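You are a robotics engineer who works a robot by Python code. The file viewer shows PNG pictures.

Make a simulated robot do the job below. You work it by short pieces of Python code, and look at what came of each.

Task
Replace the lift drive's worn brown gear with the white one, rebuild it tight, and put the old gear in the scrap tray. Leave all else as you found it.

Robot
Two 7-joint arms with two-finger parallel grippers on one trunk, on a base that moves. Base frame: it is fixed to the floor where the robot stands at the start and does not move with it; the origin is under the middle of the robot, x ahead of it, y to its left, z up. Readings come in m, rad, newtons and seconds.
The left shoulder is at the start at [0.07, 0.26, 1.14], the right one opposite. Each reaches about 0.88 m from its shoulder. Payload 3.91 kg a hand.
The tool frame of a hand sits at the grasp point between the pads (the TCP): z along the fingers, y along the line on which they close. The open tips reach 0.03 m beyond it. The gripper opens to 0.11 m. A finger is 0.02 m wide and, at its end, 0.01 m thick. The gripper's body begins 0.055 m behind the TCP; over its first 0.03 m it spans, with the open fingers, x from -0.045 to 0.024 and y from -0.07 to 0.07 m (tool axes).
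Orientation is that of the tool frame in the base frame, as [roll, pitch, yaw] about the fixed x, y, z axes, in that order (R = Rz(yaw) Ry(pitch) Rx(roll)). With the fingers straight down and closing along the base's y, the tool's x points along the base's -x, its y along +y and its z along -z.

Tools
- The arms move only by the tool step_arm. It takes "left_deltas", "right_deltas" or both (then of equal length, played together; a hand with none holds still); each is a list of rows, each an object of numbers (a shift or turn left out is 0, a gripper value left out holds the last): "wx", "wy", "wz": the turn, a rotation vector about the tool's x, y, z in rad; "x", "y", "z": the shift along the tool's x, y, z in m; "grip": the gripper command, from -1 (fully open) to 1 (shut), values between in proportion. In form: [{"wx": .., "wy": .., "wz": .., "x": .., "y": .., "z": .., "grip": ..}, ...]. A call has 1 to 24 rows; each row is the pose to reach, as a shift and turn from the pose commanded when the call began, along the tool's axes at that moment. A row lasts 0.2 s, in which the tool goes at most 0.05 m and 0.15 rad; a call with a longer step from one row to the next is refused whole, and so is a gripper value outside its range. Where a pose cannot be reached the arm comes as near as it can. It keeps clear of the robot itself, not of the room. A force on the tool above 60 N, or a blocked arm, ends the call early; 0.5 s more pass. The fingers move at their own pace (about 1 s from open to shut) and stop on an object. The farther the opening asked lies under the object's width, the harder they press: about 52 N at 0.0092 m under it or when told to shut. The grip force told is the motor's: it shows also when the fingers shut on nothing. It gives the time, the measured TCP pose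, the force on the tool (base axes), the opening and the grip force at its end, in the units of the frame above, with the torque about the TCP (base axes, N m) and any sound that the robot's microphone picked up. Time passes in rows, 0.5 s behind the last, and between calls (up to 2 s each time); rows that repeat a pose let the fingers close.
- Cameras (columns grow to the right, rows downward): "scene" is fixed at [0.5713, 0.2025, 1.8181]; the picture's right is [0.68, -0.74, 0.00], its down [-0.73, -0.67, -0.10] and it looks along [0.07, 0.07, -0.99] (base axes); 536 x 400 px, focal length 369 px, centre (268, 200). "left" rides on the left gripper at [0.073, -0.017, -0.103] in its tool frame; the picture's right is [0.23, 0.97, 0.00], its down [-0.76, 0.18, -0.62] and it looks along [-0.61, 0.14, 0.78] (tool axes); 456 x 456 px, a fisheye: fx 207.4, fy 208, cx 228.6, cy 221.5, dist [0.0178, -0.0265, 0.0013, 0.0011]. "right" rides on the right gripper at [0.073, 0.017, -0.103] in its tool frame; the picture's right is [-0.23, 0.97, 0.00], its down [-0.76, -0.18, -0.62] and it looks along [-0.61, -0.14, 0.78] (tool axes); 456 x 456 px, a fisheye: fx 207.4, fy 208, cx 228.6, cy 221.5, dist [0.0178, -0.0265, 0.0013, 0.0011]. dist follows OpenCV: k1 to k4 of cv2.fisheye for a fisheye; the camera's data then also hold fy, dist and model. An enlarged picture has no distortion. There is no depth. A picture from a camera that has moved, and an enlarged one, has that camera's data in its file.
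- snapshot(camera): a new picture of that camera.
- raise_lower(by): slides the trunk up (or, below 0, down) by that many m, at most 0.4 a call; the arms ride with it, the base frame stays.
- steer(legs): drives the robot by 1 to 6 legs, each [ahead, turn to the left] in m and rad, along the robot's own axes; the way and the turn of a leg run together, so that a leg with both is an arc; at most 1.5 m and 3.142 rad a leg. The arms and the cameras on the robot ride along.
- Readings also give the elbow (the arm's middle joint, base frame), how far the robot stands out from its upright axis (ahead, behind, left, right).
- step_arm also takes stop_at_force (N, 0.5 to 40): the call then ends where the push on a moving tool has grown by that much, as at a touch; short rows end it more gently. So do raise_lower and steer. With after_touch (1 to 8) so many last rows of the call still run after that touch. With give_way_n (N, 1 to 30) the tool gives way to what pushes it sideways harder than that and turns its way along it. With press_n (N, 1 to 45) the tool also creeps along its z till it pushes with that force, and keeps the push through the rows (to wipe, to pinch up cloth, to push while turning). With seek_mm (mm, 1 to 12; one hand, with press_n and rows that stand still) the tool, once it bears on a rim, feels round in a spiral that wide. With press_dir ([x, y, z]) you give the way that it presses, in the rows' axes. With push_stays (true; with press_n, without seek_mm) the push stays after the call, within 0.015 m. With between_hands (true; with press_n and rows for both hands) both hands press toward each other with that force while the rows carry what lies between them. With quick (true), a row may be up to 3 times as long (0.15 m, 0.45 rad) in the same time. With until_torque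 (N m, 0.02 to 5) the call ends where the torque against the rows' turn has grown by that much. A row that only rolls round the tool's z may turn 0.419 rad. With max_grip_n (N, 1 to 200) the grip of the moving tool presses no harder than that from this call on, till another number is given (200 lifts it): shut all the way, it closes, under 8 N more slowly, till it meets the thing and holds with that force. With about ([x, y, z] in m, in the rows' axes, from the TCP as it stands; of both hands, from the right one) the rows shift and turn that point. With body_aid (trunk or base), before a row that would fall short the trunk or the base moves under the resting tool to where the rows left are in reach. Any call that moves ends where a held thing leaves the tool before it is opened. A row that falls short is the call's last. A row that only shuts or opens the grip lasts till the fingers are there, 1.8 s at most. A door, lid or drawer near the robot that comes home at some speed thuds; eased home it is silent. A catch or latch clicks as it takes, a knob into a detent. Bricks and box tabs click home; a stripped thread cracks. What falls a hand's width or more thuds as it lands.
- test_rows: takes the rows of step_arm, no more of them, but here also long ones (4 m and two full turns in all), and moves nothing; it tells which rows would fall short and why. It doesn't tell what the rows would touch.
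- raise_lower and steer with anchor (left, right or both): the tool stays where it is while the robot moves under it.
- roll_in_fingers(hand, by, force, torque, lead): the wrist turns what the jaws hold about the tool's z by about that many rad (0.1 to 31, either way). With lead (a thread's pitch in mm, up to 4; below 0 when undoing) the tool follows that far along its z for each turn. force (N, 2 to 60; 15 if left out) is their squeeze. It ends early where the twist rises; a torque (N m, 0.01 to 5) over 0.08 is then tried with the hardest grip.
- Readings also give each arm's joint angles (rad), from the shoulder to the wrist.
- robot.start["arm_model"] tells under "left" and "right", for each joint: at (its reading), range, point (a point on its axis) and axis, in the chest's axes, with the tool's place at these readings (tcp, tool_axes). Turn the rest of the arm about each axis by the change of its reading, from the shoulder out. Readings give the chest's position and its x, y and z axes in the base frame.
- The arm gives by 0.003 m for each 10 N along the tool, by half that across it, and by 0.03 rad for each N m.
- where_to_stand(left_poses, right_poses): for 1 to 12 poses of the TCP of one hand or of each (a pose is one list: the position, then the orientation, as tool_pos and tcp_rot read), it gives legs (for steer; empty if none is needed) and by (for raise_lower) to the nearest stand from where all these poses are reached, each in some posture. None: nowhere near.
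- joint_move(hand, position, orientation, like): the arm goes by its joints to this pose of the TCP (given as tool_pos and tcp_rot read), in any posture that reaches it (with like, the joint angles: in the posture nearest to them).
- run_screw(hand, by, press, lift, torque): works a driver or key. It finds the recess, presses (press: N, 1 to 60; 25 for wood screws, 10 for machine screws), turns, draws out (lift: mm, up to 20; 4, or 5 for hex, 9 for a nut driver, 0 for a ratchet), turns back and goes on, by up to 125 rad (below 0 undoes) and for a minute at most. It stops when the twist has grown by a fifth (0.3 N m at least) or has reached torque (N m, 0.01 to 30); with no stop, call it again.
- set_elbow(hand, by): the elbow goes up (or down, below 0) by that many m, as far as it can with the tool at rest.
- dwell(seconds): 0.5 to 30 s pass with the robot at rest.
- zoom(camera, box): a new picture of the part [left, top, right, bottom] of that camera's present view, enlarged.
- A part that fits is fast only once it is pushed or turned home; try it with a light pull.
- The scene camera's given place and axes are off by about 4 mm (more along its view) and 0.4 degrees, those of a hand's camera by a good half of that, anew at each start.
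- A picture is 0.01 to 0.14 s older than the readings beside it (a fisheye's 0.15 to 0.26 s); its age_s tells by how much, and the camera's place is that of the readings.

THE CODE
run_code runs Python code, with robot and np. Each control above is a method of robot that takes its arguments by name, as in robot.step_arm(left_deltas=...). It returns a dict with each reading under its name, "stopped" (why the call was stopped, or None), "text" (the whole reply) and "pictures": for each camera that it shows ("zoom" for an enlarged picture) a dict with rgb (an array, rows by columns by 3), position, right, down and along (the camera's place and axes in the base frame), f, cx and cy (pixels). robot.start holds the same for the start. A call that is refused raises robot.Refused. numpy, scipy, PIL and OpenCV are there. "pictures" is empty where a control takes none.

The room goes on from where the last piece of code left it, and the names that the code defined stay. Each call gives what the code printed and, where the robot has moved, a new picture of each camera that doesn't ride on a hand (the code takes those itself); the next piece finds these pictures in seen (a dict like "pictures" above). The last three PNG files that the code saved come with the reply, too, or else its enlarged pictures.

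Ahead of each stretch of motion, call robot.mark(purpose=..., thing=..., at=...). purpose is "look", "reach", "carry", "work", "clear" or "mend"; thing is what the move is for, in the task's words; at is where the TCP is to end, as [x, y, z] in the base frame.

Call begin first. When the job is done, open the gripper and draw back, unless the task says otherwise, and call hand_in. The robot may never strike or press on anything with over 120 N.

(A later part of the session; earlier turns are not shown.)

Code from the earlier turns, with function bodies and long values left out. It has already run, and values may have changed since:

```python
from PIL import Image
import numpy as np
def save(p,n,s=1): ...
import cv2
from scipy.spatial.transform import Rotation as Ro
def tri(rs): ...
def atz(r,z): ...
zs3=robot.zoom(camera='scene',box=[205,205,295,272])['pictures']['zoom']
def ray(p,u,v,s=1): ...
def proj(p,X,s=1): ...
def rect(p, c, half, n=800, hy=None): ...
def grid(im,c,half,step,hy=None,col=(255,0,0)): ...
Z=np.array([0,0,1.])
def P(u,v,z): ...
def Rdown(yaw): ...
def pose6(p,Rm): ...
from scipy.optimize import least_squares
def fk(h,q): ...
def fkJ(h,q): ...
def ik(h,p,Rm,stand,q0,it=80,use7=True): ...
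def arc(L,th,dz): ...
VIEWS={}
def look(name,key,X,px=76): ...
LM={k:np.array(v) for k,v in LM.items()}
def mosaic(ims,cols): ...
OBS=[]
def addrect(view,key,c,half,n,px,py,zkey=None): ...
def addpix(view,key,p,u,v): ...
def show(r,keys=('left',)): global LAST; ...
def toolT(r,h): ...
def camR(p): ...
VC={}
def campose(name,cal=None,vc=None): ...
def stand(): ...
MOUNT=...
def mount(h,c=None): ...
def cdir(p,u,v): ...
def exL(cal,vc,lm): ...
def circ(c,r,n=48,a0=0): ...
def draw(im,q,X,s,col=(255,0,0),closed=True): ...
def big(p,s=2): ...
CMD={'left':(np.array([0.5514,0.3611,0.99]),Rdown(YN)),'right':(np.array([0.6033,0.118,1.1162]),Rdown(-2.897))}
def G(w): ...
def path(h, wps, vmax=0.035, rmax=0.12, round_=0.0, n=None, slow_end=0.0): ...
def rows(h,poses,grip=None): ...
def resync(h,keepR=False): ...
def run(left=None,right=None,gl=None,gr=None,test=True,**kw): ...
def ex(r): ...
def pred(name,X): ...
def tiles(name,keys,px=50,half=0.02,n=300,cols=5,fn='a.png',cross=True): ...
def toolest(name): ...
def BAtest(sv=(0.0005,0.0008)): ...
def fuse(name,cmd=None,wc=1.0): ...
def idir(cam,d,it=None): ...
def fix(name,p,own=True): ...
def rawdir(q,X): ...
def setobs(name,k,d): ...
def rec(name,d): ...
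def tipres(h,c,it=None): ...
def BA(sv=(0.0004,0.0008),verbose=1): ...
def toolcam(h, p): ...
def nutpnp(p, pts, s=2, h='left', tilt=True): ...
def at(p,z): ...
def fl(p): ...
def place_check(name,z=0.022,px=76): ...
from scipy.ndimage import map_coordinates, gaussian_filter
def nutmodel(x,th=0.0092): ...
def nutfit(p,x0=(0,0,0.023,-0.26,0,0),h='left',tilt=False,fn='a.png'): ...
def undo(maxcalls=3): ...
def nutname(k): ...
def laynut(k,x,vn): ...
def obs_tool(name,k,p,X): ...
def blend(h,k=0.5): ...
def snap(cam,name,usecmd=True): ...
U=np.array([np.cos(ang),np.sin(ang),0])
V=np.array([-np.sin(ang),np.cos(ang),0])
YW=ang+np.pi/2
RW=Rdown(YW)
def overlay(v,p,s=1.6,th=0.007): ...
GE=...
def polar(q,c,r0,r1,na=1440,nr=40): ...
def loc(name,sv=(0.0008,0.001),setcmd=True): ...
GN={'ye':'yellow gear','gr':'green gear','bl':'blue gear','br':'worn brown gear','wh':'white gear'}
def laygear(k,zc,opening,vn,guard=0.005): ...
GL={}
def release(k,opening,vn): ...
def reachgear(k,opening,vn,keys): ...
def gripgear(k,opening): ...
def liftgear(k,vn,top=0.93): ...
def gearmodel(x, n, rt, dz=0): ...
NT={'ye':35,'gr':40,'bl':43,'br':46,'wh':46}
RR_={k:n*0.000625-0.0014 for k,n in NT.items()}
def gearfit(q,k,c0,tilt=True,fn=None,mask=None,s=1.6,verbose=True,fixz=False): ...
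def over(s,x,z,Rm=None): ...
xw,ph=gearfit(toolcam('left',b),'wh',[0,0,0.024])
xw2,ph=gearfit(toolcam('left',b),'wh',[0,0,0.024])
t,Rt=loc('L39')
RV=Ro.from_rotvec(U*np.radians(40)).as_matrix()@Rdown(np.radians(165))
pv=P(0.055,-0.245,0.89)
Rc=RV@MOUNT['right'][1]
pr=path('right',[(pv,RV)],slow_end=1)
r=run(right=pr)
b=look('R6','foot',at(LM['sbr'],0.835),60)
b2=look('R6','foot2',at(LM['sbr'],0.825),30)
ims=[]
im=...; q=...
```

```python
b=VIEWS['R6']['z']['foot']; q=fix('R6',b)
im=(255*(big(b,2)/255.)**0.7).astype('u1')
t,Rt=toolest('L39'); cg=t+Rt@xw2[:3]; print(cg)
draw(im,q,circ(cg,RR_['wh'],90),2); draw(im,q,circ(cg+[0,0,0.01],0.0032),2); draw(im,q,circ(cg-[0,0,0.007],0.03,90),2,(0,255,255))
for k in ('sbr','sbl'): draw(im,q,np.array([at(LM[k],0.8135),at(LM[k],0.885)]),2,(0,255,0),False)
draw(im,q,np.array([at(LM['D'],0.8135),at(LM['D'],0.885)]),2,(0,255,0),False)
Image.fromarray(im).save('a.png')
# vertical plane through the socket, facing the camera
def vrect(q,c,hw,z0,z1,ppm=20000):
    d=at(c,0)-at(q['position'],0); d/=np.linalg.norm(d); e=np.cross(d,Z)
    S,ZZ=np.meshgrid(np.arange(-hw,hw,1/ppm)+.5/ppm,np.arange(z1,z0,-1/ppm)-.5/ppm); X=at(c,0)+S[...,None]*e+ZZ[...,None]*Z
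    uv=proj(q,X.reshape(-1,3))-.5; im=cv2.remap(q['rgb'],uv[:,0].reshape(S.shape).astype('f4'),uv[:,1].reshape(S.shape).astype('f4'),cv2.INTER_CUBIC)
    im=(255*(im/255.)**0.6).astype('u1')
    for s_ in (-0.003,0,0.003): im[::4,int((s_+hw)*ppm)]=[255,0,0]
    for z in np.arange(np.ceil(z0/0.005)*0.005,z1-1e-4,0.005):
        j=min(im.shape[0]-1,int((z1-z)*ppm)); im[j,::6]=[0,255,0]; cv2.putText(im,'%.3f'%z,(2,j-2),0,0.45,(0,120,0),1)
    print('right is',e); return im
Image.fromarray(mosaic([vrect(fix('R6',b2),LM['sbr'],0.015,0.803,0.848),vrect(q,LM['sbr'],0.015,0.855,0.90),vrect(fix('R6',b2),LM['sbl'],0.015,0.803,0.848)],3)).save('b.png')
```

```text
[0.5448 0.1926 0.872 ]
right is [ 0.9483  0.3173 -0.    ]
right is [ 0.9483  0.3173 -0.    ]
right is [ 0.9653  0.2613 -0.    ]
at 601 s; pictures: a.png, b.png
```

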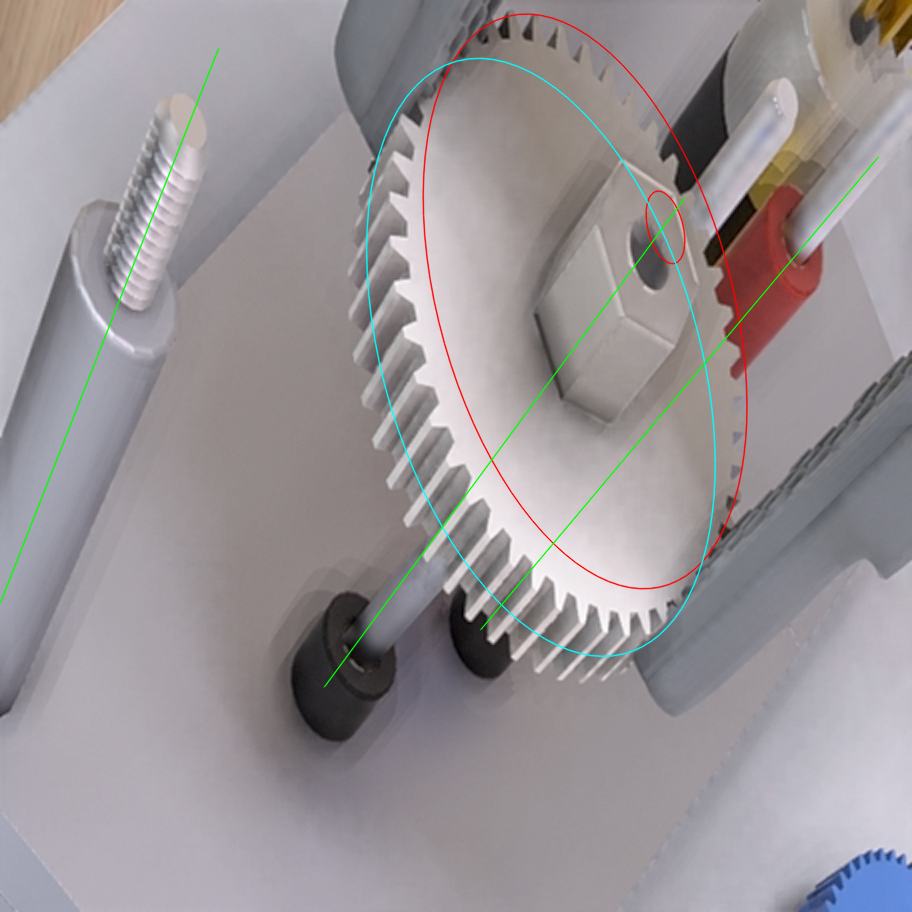

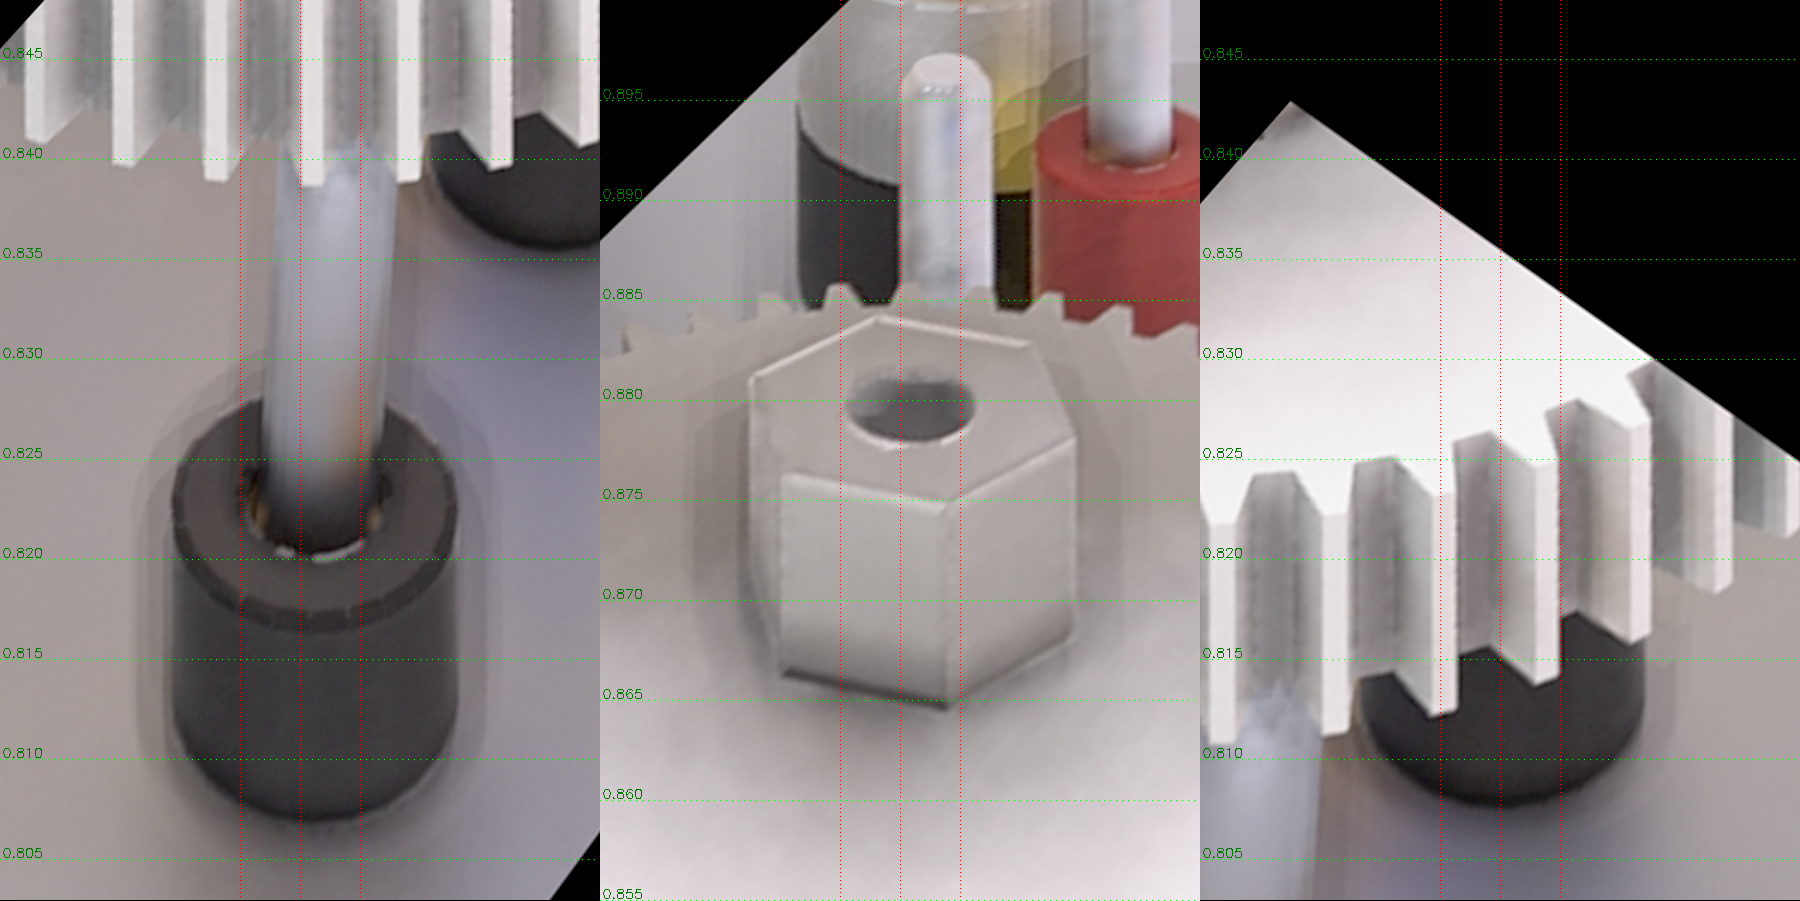

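```python
RR_={k:n*0.000625-0.00115 for k,n in NT.items()}; ZT=0.7972
p0=CMD['left'][0]
robot.mark(purpose='mend',thing='white gear',at=fl(p0+[0,0,0.004]))
r=run(left=[(p0+[0,0,d],RW) for d in (0.002,0.004)])
b=place_check('L40',0.024,140); xw,ph=gearfit(toolcam('left',b),'wh',[0,0,0.025]); bh=look('L40','hub',CMD['left'][0]+RW@[0,0,0.016],40)
tiles('L40',['sbl','sgr','sye'],50,n=400,half=0.012,cols=3)
def sideview(name,k,zs=((0.803,0.848),(0.845,0.89)),px=60):
    snap('right',name); VIEWS[name]['full']['position']=VIEWS['R6']['full']['position']
    for a in ('right','down','along'): VIEWS[name]['full'][a]=VIEWS['R6']['full'][a]
    VC[name]=VC['R6'].copy()
    p=look(name,'side',at(LM[k],np.mean(zs)),px); q=fix(name,p)
    return q,mosaic([vrect(q,LM[k],0.015,*z) for z in zs],len(zs))
q,im=sideview('R7','sbr'); Image.fromarray(im).save('b.png'); Image.fromarray(mosaic([big(q,1.6),big(bh,1.6)],2)).save('c.png')
```

```text
t=601.6 stopped=None
 left p=[0.5445, 0.1935, 0.8986] rot=[-3.139, 0.003, 1.857] F=[0.1, -0.2, -0.3] M=[0.04, -0.03, -0.01] w=0.0546 ff=11.8
   q=[1.524, 0.155, -1.97, 1.897, -1.194, -0.169, 1.759]
 >> ["left joints allow a turn about the tool's z of: [4.887, -1.222]"]
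wh centre [-0.27  0.14 25.37] tilt deg [-0.3   0.28] gap phase 0.223 n 46 med mm 0.033
right is [ 0.9483  0.3173 -0.    ]
right is [ 0.9483  0.3173 -0.    ]
at 602 s; pictures: scene, a.png, b.png, c.png
```

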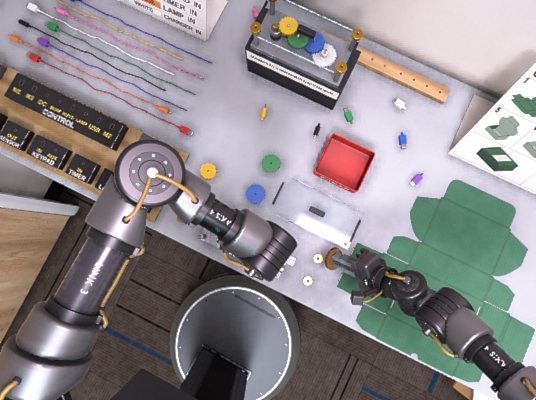

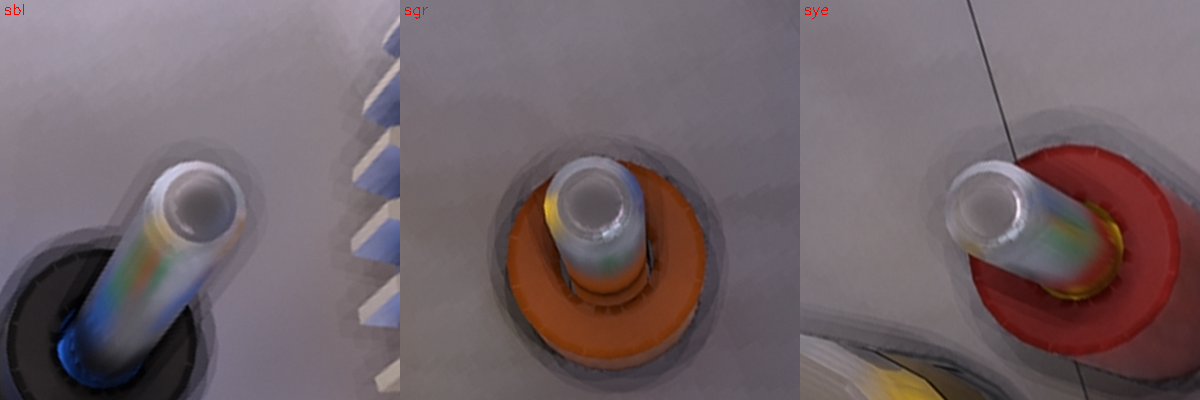

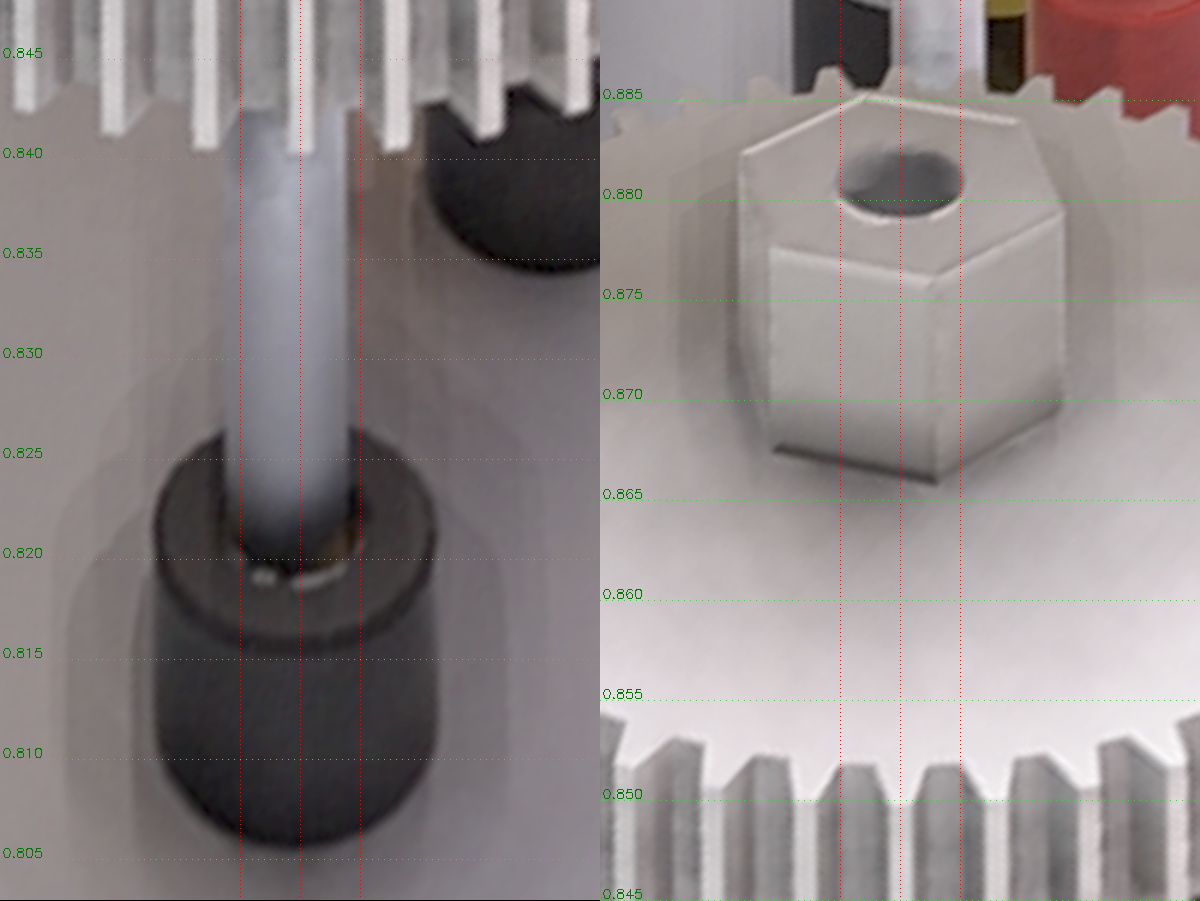

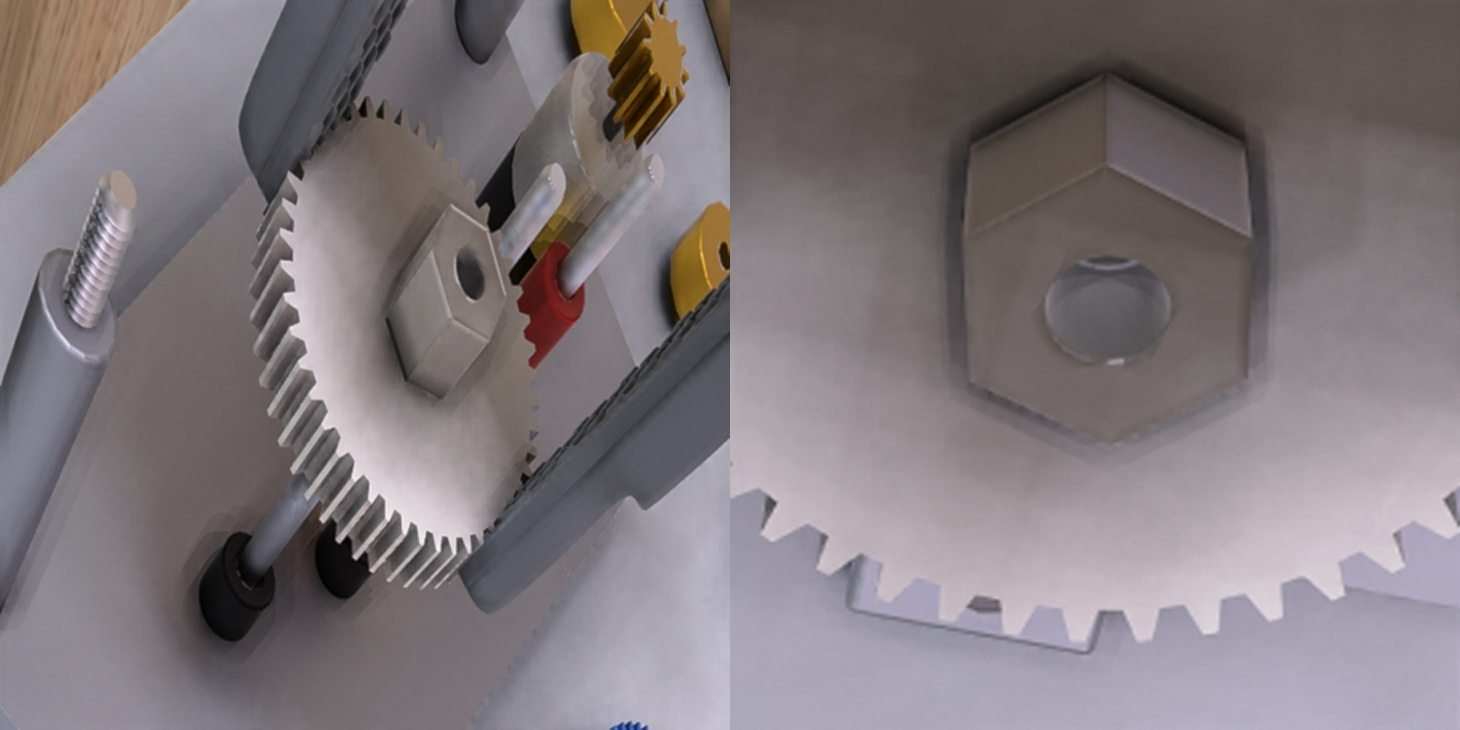

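```python
rec('L40',{'sbl':(199,203),'sgr':(594,200),'sye':(989,204)})
t,Rt=loc('L40')
def reg(name,ref='R6',keys=('tC','tD')):
    # shift of this right-camera view against the reference, from the studs
    ims=[]
    for k in keys:
        p=look(name,k,LM[k],30); a=rect(fix(ref,VIEWS[ref]['z'][k]),LM[k],0.008,320); b=rect(fix(name,p),LM[k],0.008,320)
        ga,gb=[cv2.cvtColor(i,cv2.COLOR_RGB2GRAY).astype('f4') for i in (a,b)]
        res=cv2.matchTemplate(gb,ga[90:230,90:230],cv2.TM_CCOEFF_NORMED); _,mx,_,l=cv2.minMaxLoc(res)
        X=LM[k]+np.array([-(l[1]-90),-(l[0]-90),0])*0.00005; setobs(name,k,rawdir(fix(name,p),X))
        if mx<0.8: print('weak match',k,mx)
    ob=[o for o in OBS if o[0]==name]; OBS[:]=[o for o in OBS if o[0]!=name]; v0=VC[name].copy()
    def f(v):
        t,Rc=campose(name,vc=v0+v); res=[v/np.r_[[0.001]*3,[0.002]*3]]
        for n,k,d in ob:
            d=idir('right',d); e=Rc.T@(LM[k]-t); res.append((e-d*(e@d))/0.00005)
        return np.concatenate(res)
    r=least_squares(f,np.zeros(6),x_scale=1e-3); VC[name]=v0+r.x; print('reg',np.round(r.x*1e3,2))
reg('R7')
q7=fix('R7',VIEWS['R7']['z']['side']); ql=fix('L40',bh)
X,e=tri([ray(q7,469.5/1.6,274.5/1.6),ray(ql,(1107.5-730)/1.6,310/1.6)]); d=X-LM['sbr']; print(X,e,'u,v off',d@U,d@V,'in tool',Rt.T@(X-t))
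print('by size',(t+Rt@xw[:3]-LM['sbr'])@np.array([U,V,Z]).T)
```

```text
loc [0.5449 0.1928 0.898 ] [-3.1387  0.0032  1.8571] res mm [0.15 0.19 0.12] | cmd [0.5449 0.1924 0.9004]
reg [ 0.62  0.43 -0.26  0.44 -2.01  2.61]
[0.5454 0.192  0.8816] [0.0001 0.0001] u,v off 0.0006617047179063332 -0.0003259651699160302 in tool [-0.0009  0.0003  0.0165]
by size [0.0005 0.0002 0.0106]
at 602 s; pictures: 406_zoom.png, 407_zoom.png
```

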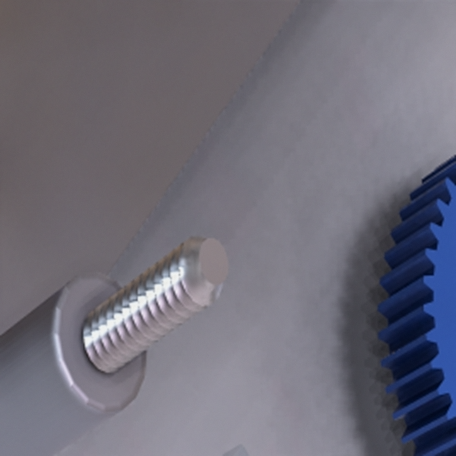

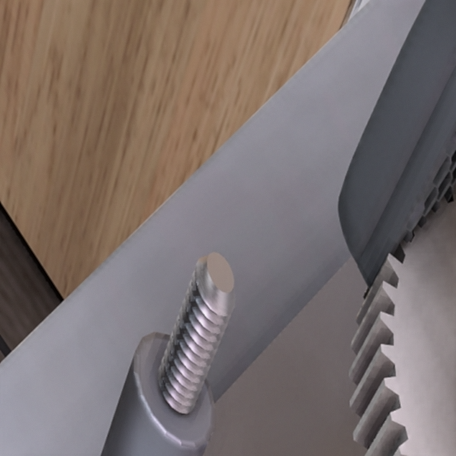

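```python
CMD['left']=(t,RW); p0=t-0.0002*U
robot.mark(purpose='carry',thing='white gear',at=fl(at(p0,0.8575)))
zs=list(t[2]-np.array([0.001,0.0025,0.0045,0.007]))+[0.887,0.882,0.877,0.872,0.867,0.863,0.860,0.858,0.856,0.8545]
r=run(left=[(at(p0,z),RW) for z in zs],stop_at_force=6)
b=place_check('L41',0.024,140); x,ph=gearfit(toolcam('left',b),'wh',[0,0,0.025])
q,im=sideview('R8','sbr',zs=((0.81,0.87),)); Image.fromarray(mosaic([big(q,1.6),big(b,1.6)],2)).save('c.png'); tiles('L41',['sbr','sbl','sgr'],50,n=400,half=0.012,cols=3)
```

```text
t=604.7 stopped=None
 left p=[0.5444, 0.1929, 0.857] rot=[3.139, -0.001, 1.855] F=[-0.4, 0.5, 2.1] M=[0.03, 0.04, 0.04] w=0.0546 ff=11.7
   q=[1.44, 0.14, -2.011, 1.81, -1.155, -0.236, 1.691]
 >> ["left joints allow a turn about the tool's z of: [4.887, -1.396]"]
wh centre [-0.27  0.17 25.45] tilt deg [-0.31  0.21] gap phase 0.22 n 44 med mm 0.03
right is [ 0.9483  0.3173 -0.    ]
at 605 s; pictures: scene, c.png, a.png
```

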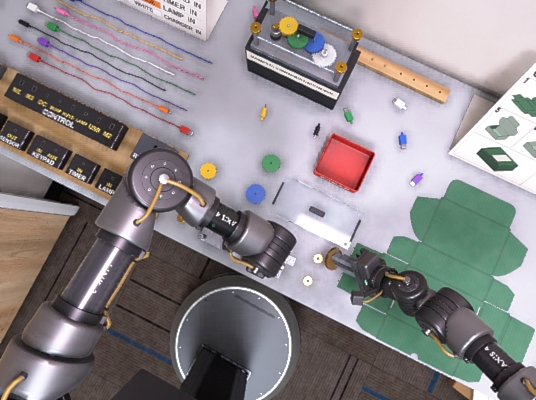

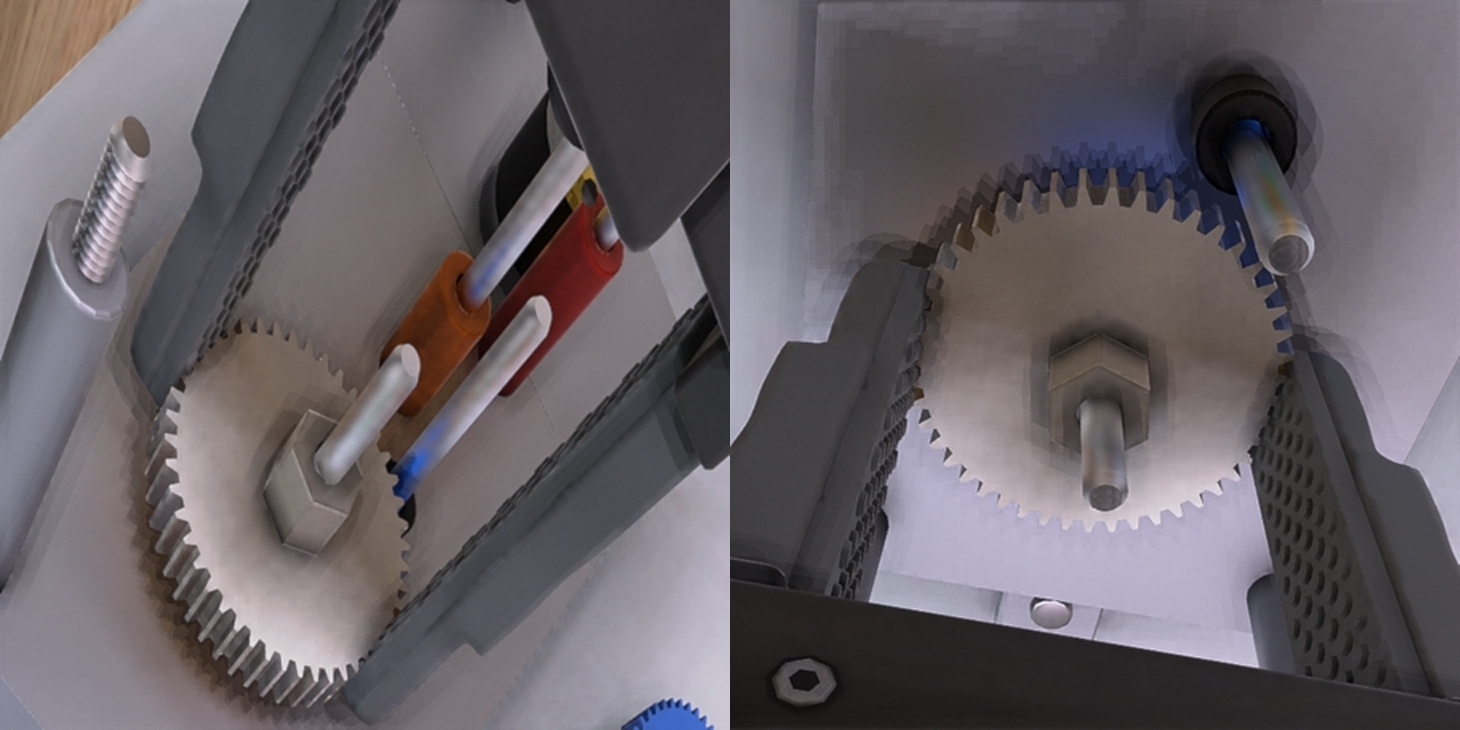

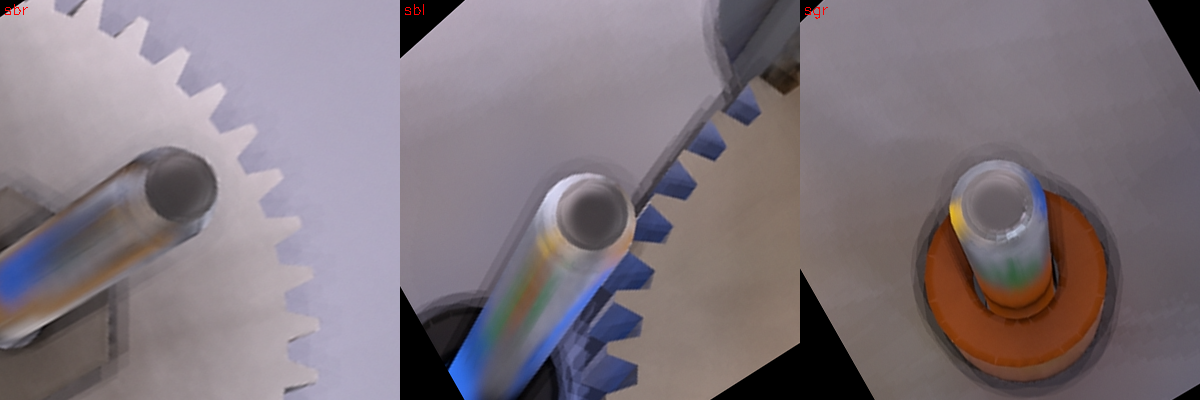

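```python
rec('L41',{'sbl':(592,212),'sgr':(999,201)}); loc('L41',setcmd=False)
# calibrate the root radius on gears that sit on their shafts
for ded in (0.00125,0.001,0.00075):
    RR_={k:n*0.000625-ded for k,n in NT.items()}; out=[]
    for v,k in (('L23','ye'),('L27','gr'),('L31','bl'),('L41','wh')):
        q=toolcam('left',VIEWS[v]['z']['held']); t,Rt=toolest(v); x,ph=gearfit(q,k,Rt.T@(at(LM[GE[k]['s']],GE[k]['z']-0.001)-t),verbose=False); w_=t+Rt@x[:3]; d=w_-LM[GE[k]['s']]; out.append((k,round(d@U*1e3,2),round(d@V*1e3,2),round(w_[2],4)))
    print(ded,[(a,float(b),float(c),float(d)) for a,b,c,d in out])
RR_={k:n*0.000625-0.0011 for k,n in NT.items()}
for k,z in (('ye',0.8583),('gr',0.8492),('bl',0.8401),('br',0.831),('wh',0.831)): GE[k]['z']=z
def phase(q,k,c,n=None,rr=None,sector=None):
    n=n or NT[k]; rr=rr or RR_[k]; rgb=q['rgb'].astype('f4'); a=np.arange(n*24)*2*np.pi/(n*24)
    def samp(r_):
        uv=proj(q,np.array(c)+np.stack([r_*np.cos(a),r_*np.sin(a),0*a],1))-0.5; return np.stack([map_coordinates(rgb[...,i],[uv[:,1],uv[:,0]],order=1,mode='nearest') for i in range(3)],1)
    inner=samp(rr-0.0012); dev=np.minimum(np.linalg.norm(samp(rr+0.001)-inner,axis=1)/(np.linalg.norm(inner,axis=1)+20),0.2); dev-=gaussian_filter(dev,24,mode='wrap')
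    hz=dev*np.exp(1j*n*a)
    if sector is not None: hz=hz*(np.abs((a-np.radians(sector[0])+np.pi)%(2*np.pi)-np.pi)<np.radians(sector[1]))
    return round(float(np.angle(hz.sum())/2/np.pi%1),3)
def wphase(v,k,p=None,refit=True,**kw):
    q=fix(v,VIEWS[v]['z']['held'] if p is None else p); c=at(LM[GE[k]['s']],GE[k]['z'])
    if refit: c=gearfit(q,k,c,tilt=False,verbose=False)[0][:3]
    return phase(q,k,c,**kw)
print('initial (scene)',{k:wphase('S0',k,zs3,refit=False) for k in ('ye','gr','bl','br')})
print('ye',[wphase(v,'ye') for v in ('L23','L24')],'gr',[wphase(v,'gr') for v in ('L27',)],'bl',[wphase('L31','bl')],'br',wphase('R3','br'),wphase('S0','br',VIEWS['S1']['z']['drive'],refit=False),'wh',wphase('L41','wh'))
```

```text
loc [0.5448 0.1926 0.858 ] [ 3.1363 -0.0016  1.8568] res mm [0.17 0.16] | cmd [0.5447 0.1928 0.8545]
0.00125 [('ye', -0.13, 0.15, 0.8586), ('gr', 0.17, -0.33, 0.849), ('bl', -0.17, 0.07, 0.8404), ('wh', 0.52, 0.47, 0.8331)]
0.001 [('ye', 0.08, -0.71, 0.857), ('gr', 0.34, -1.07, 0.8476), ('bl', 0.03, -0.63, 0.8391), ('wh', 0.7, -0.2, 0.8319)]
0.00075 [('ye', 0.29, -1.6, 0.8555), ('gr', 0.52, -1.84, 0.8462), ('bl', 0.21, -1.31, 0.8379), ('wh', 0.85, -0.85, 0.8307)]
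initial (scene) {'ye': 0.361, 'gr': 0.354, 'bl': 0.743, 'br': 0.124}
ye [0.37, 0.381] gr [0.354] bl [0.736] br 0.14 0.114 wh 0.36
at 605 s; pictures: none, as the robot has not moved
```

```python
RR_={k:n*0.000625-(0.001 if k=='wh' else 0.00125) for k,n in NT.items()}
PH0={'ye':0.365,'gr':0.354,'bl':0.74,'br':0.124}
p0=CMD['left'][0]; dth=-(0.36-0.124)*2*np.pi/46
robot.mark(purpose='work',thing='white gear',at=fl(at(p0,0.857)))
r=run(left=[(p0,Rdown(YW+dth))]*3,gl=[None,None,G(0.074)])
b=place_check('L42',0.024,140); tiles('L42',['sbr','sbl','sgr'],50,n=400,half=0.012,cols=3)
q,im=sideview('R9','sbr',zs=((0.81,0.87),)); reg('R9'); q=fix('R9',VIEWS['R9']['z']['side'])
im=big(q,1.6); draw(im,q,circ(at(LM['sbr'],0.831),0.03,90),1.6); draw(im,q,circ(at(LM['sbr'],0.862),0.002),1.6); draw(im,q,circ(at(LM['sbl'],0.862),0.002),1.6)
Image.fromarray(mosaic([im,big(b,1.6)],2)).save('c.png')
print('phase',wphase('L42','wh'))
```

```text
t=605.7 stopped=None
 left p=[0.5456, 0.193, 0.8557] rot=[3.138, 0.001, 1.822] F=[0.3, 0.1, -0.6] M=[-0.02, 0.0, -0.03] w=0.0737 ff=0.0
   q=[1.461, 0.136, -2.032, 1.822, -1.134, -0.225, 1.67]
 >> ['left_mean force: [-0.12, -0.11, 1.47]', "left joints allow a turn about the tool's z of: [4.887, -1.396]"]
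right is [ 0.9483  0.3173 -0.    ]
weak match tD 0.5223295092582703
reg [  0.81   0.96  -1.89   4.24 -16.15  16.12]
phase 0.132
at 606 s; pictures: scene, a.png, c.png
```

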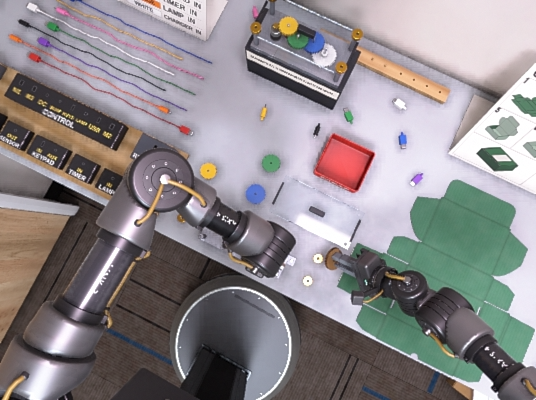

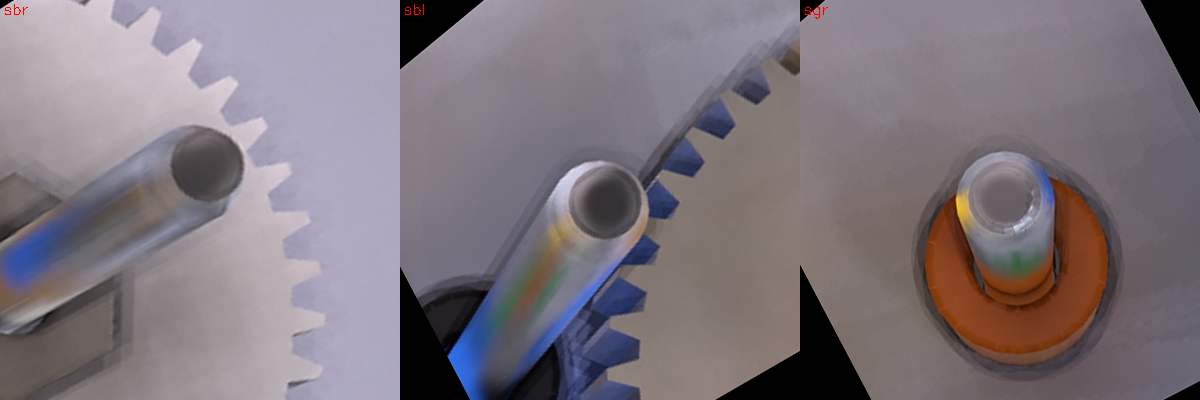

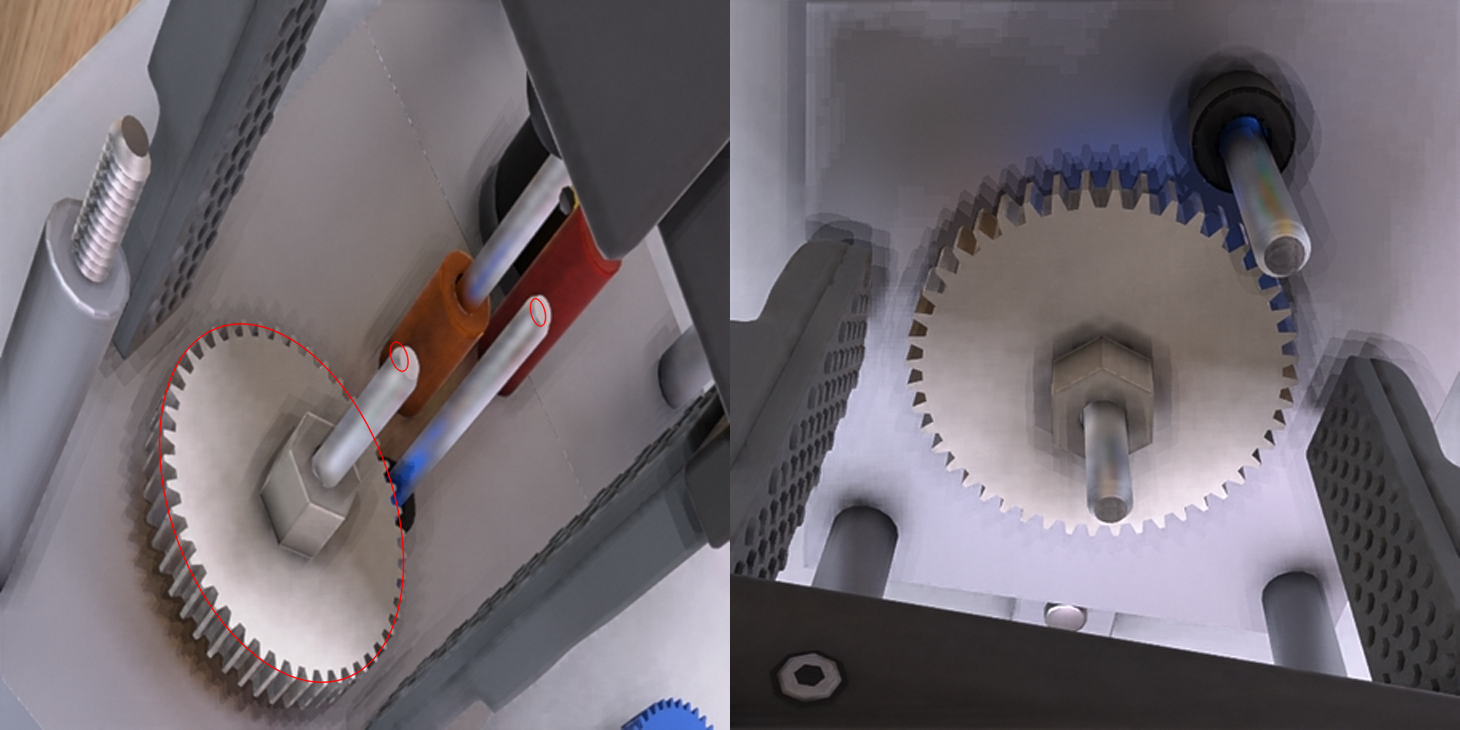

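```python
VC['R9']=VC['R6'].copy()
tiles('R9',['tC','tD','sbl','sbr'],30,n=400,half=0.012,cols=4)
q=fix('R9',VIEWS['R9']['z']['side'])
Image.fromarray(mosaic([vrect(q,LM['sbr'],0.015,0.825,0.87),vrect(q,LM['sbl'],0.015,0.825,0.87)],2)).save('b.png')
tiles('L42',['sye','sgr','sbl','sbr'],50,n=400,half=0.012,cols=4,fn='c.png')
```

```text
right is [ 0.9483  0.3173 -0.    ]
right is [ 0.9653  0.2613 -0.    ]
at 606 s; pictures: a.png, b.png, c.png
```

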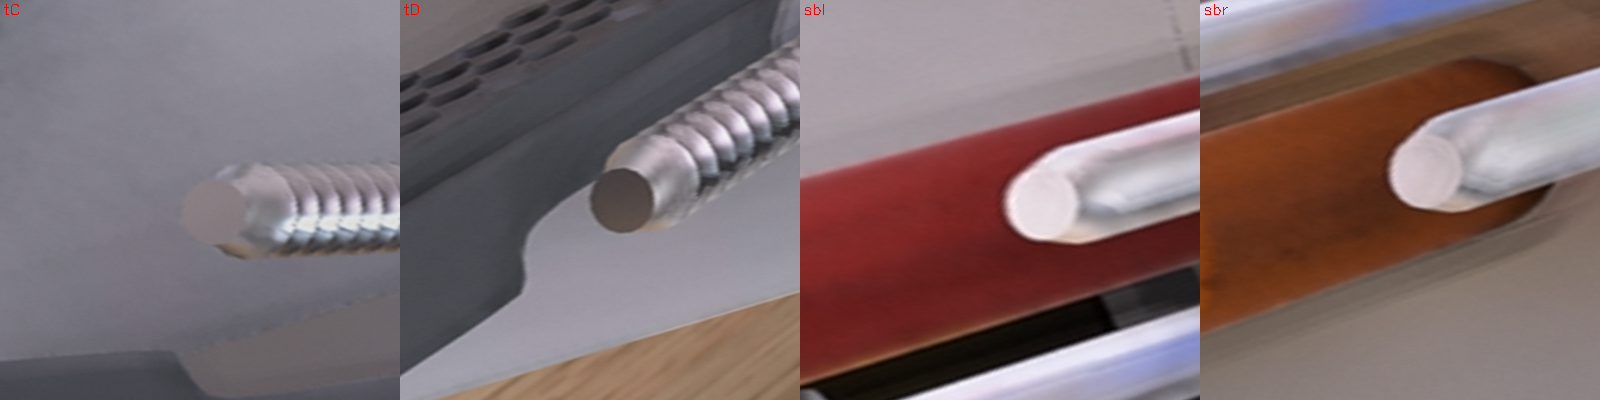

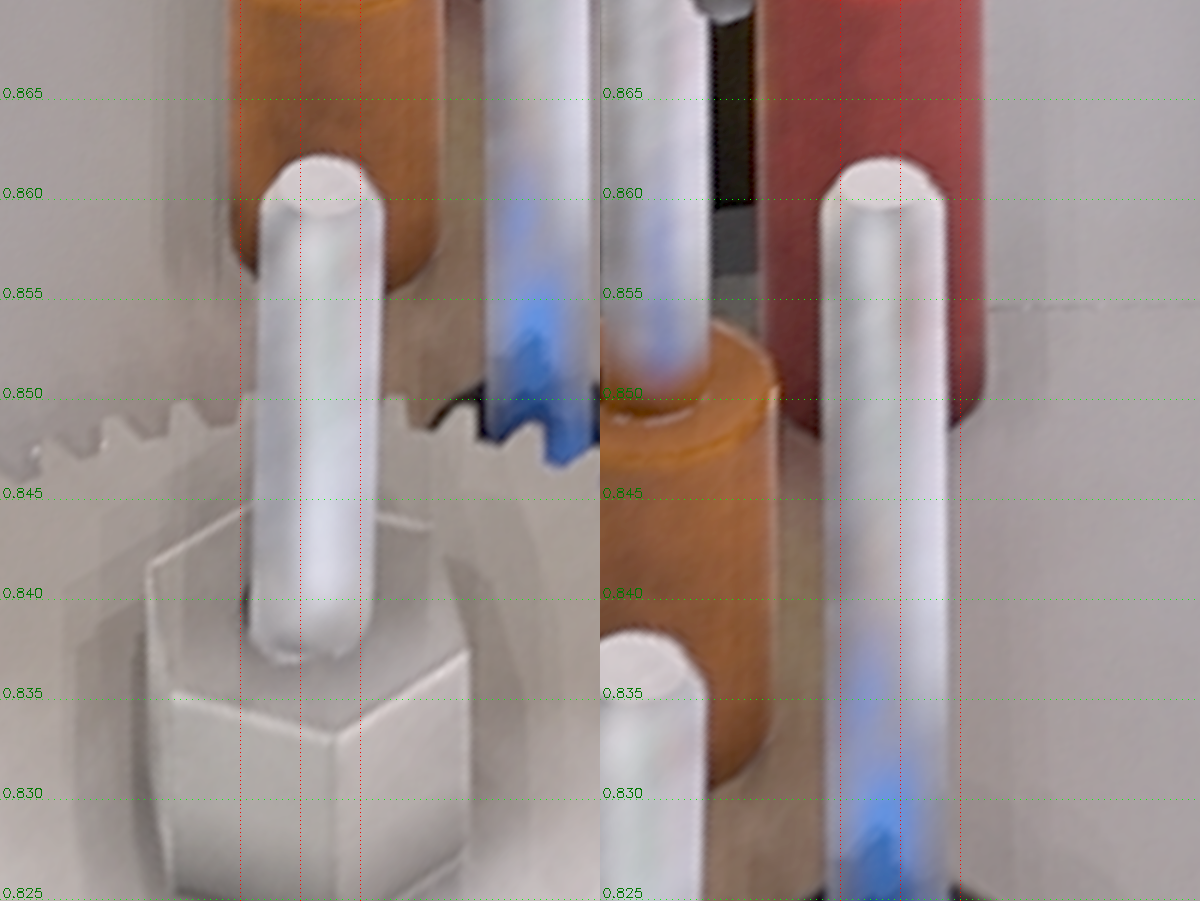

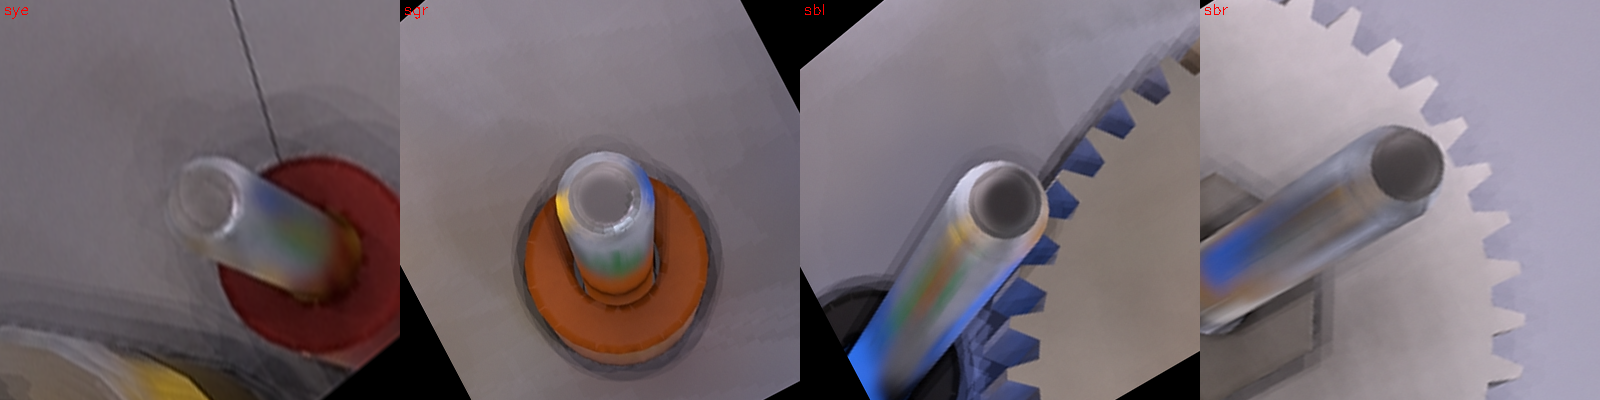

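```python
for k,v in (('ye','L26b'),('gr','L30b'),('bl','L34b')):
    x,ph=gearfit(toolcam('left',VIEWS[v]['z']['held']),k,[0,0,0.024],verbose=False); t,Rt=toolest(v); GL[k]=t+Rt@x[:3]
    q=fix(v,VIEWS[v]['z']['held']); print(k,GL[k],'phase on table',phase(q,k,GL[k]),'was',PH0[k])
rec('L42',{'sye':(204,196),'sgr':(605,194),'sbl':(1005,201)}); t,Rt=loc('L42')
def fetch(k,opening,vn):
    zt=GL[k][2]+0.0238; p0,R0=CMD['left']
    robot.mark(purpose='reach',thing=GN[k],at=fl(at(GL[k],zt)))
    ps=path('left',[(at(p0,0.925),R0),(at(GL[k],0.915),RW),(at(GL[k],zt),RW)],round_=0.013,slow_end=1)
    run(left=ps,gl=[None]*3+[G(opening)]); blend('left',0.4)
    b=place_check(vn,0.024,140); x,ph=gearfit(toolcam('left',b),k,[0,0,0.024],fn='a.png'); return x
x=fetch('bl',0.072,'L43')
```

```text
ye [0.5997 0.4548 0.8153] phase on table 0.317 was 0.365
gr [0.7327 0.3425 0.8147] phase on table 0.311 was 0.354
bl [0.6401 0.3161 0.8154] phase on table 0.763 was 0.74
loc [0.5451 0.1932 0.8555] [ 3.1381 -0.0021  1.8249] res mm [0.08 0.17 0.2 ] | cmd [0.5447 0.1928 0.8545]
t=609.1 stopped=None
 left p=[0.6395, 0.3168, 0.8404] rot=[3.141, -0.005, 1.861] F=[0.2, -0.1, 0.2] M=[0.02, 0.01, 0.0] w=0.0737 ff=0.0
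   q=[1.464, 0.291, -2.077, 1.428, -1.028, -0.028, 1.201]
 >> ["left joints allow a turn about the tool's z of: [4.363, -1.92]"]
bl centre [-0.68  0.75 25.83] tilt deg [-0.28 -0.29] gap phase 0.958 n 43 med mm 0.022
at 609 s; pictures: scene, a.png
```

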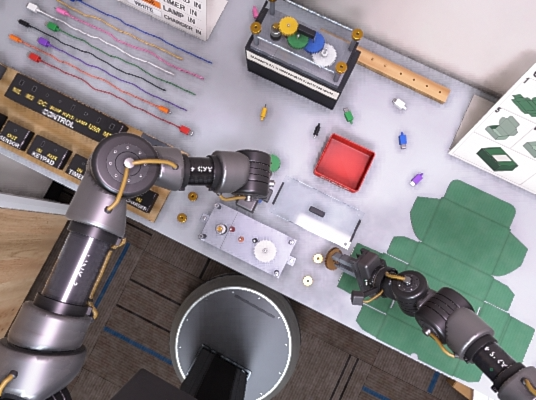

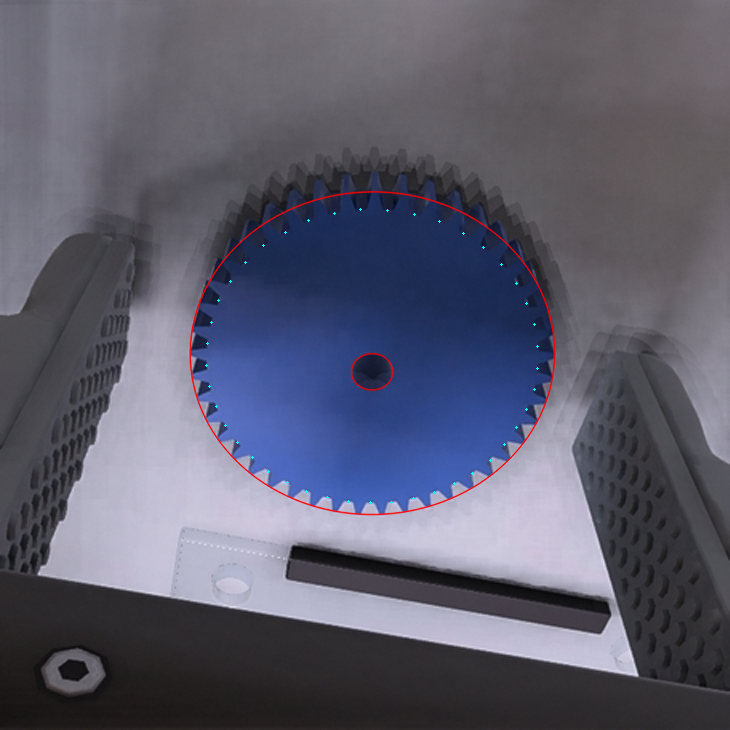

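```python
def take(k,x,vn):
    p0=CMD['left'][0]; pg=p0+RW@np.array([0.5*x[0],0.5*x[1],x[2]-0.0238])
    r=run(left=[(pg,RW)]*2,gl=[None,1.0],max_grip_n=15)
    if r['left_finger_force']<8: r=run(left=[(pg,RW)],gl=1.0)
    b=place_check(vn,0.024,140); x,ph=gearfit(toolcam('left',b),k,[0,0,0.024]); return x
def hover(k,x,vn,keys,gap=0.008):
    s=LM[GE[k]['s']]; ph_=over(s,x,0.862+x[2]+0.017+gap); p0=CMD['left'][0]
    robot.mark(purpose='carry',thing=GN[k],at=fl(at(ph_,GE[k]['z']+x[2])))
    ps=path('left',[(at(p0,0.935),RW),(at(ph_,0.94),RW),(ph_,RW)],round_=0.012,slow_end=1)
    run(left=ps); blend('left',0.4); return check(k,vn,keys)
def check(k,vn,keys):
    b=place_check(vn,0.024,140); x,ph=gearfit(toolcam('left',b),k,[0,0,0.024],fn='b.png'); tiles(vn,keys,50,n=400,half=0.012,cols=len(keys)); return x
x=take('bl',x,'L44')
x=hover('bl',x,'L45',['tA','tB','sye','sgr'])
```

```text
t=611.0 stopped=None
 left p=[0.6407, 0.3172, 0.8394] rot=[-3.138, 0.005, 1.86] F=[-0.3, 0.2, 1.0] M=[0.0, 0.0, 0.03] w=0.0525 ff=12.9
   q=[1.457, 0.295, -2.075, 1.419, -1.021, -0.024, 1.189]
 >> ["left joints allow a turn about the tool's z of: [4.363, -1.92]"]
bl centre [-0.75  0.18 22.8 ] tilt deg [-0.27  0.1 ] gap phase 0.944 n 43 med mm 0.024
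t=613.6 stopped=None
 left p=[0.5466, 0.231, 0.9108] rot=[-3.136, 0.005, 1.862] F=[-0.1, 0.0, 0.1] M=[0.02, 0.02, -0.03] w=0.0524 ff=12.8
   q=[1.567, 0.253, -1.981, 1.941, -1.18, -0.143, 1.705]
 >> ["left joints allow a turn about the tool's z of: [4.712, -1.222]"]
bl centre [-0.73  0.15 22.77] tilt deg [-0.4   0.25] gap phase 0.947 n 43 med mm 0.029
at 614 s; pictures: scene, b.png, a.png
```

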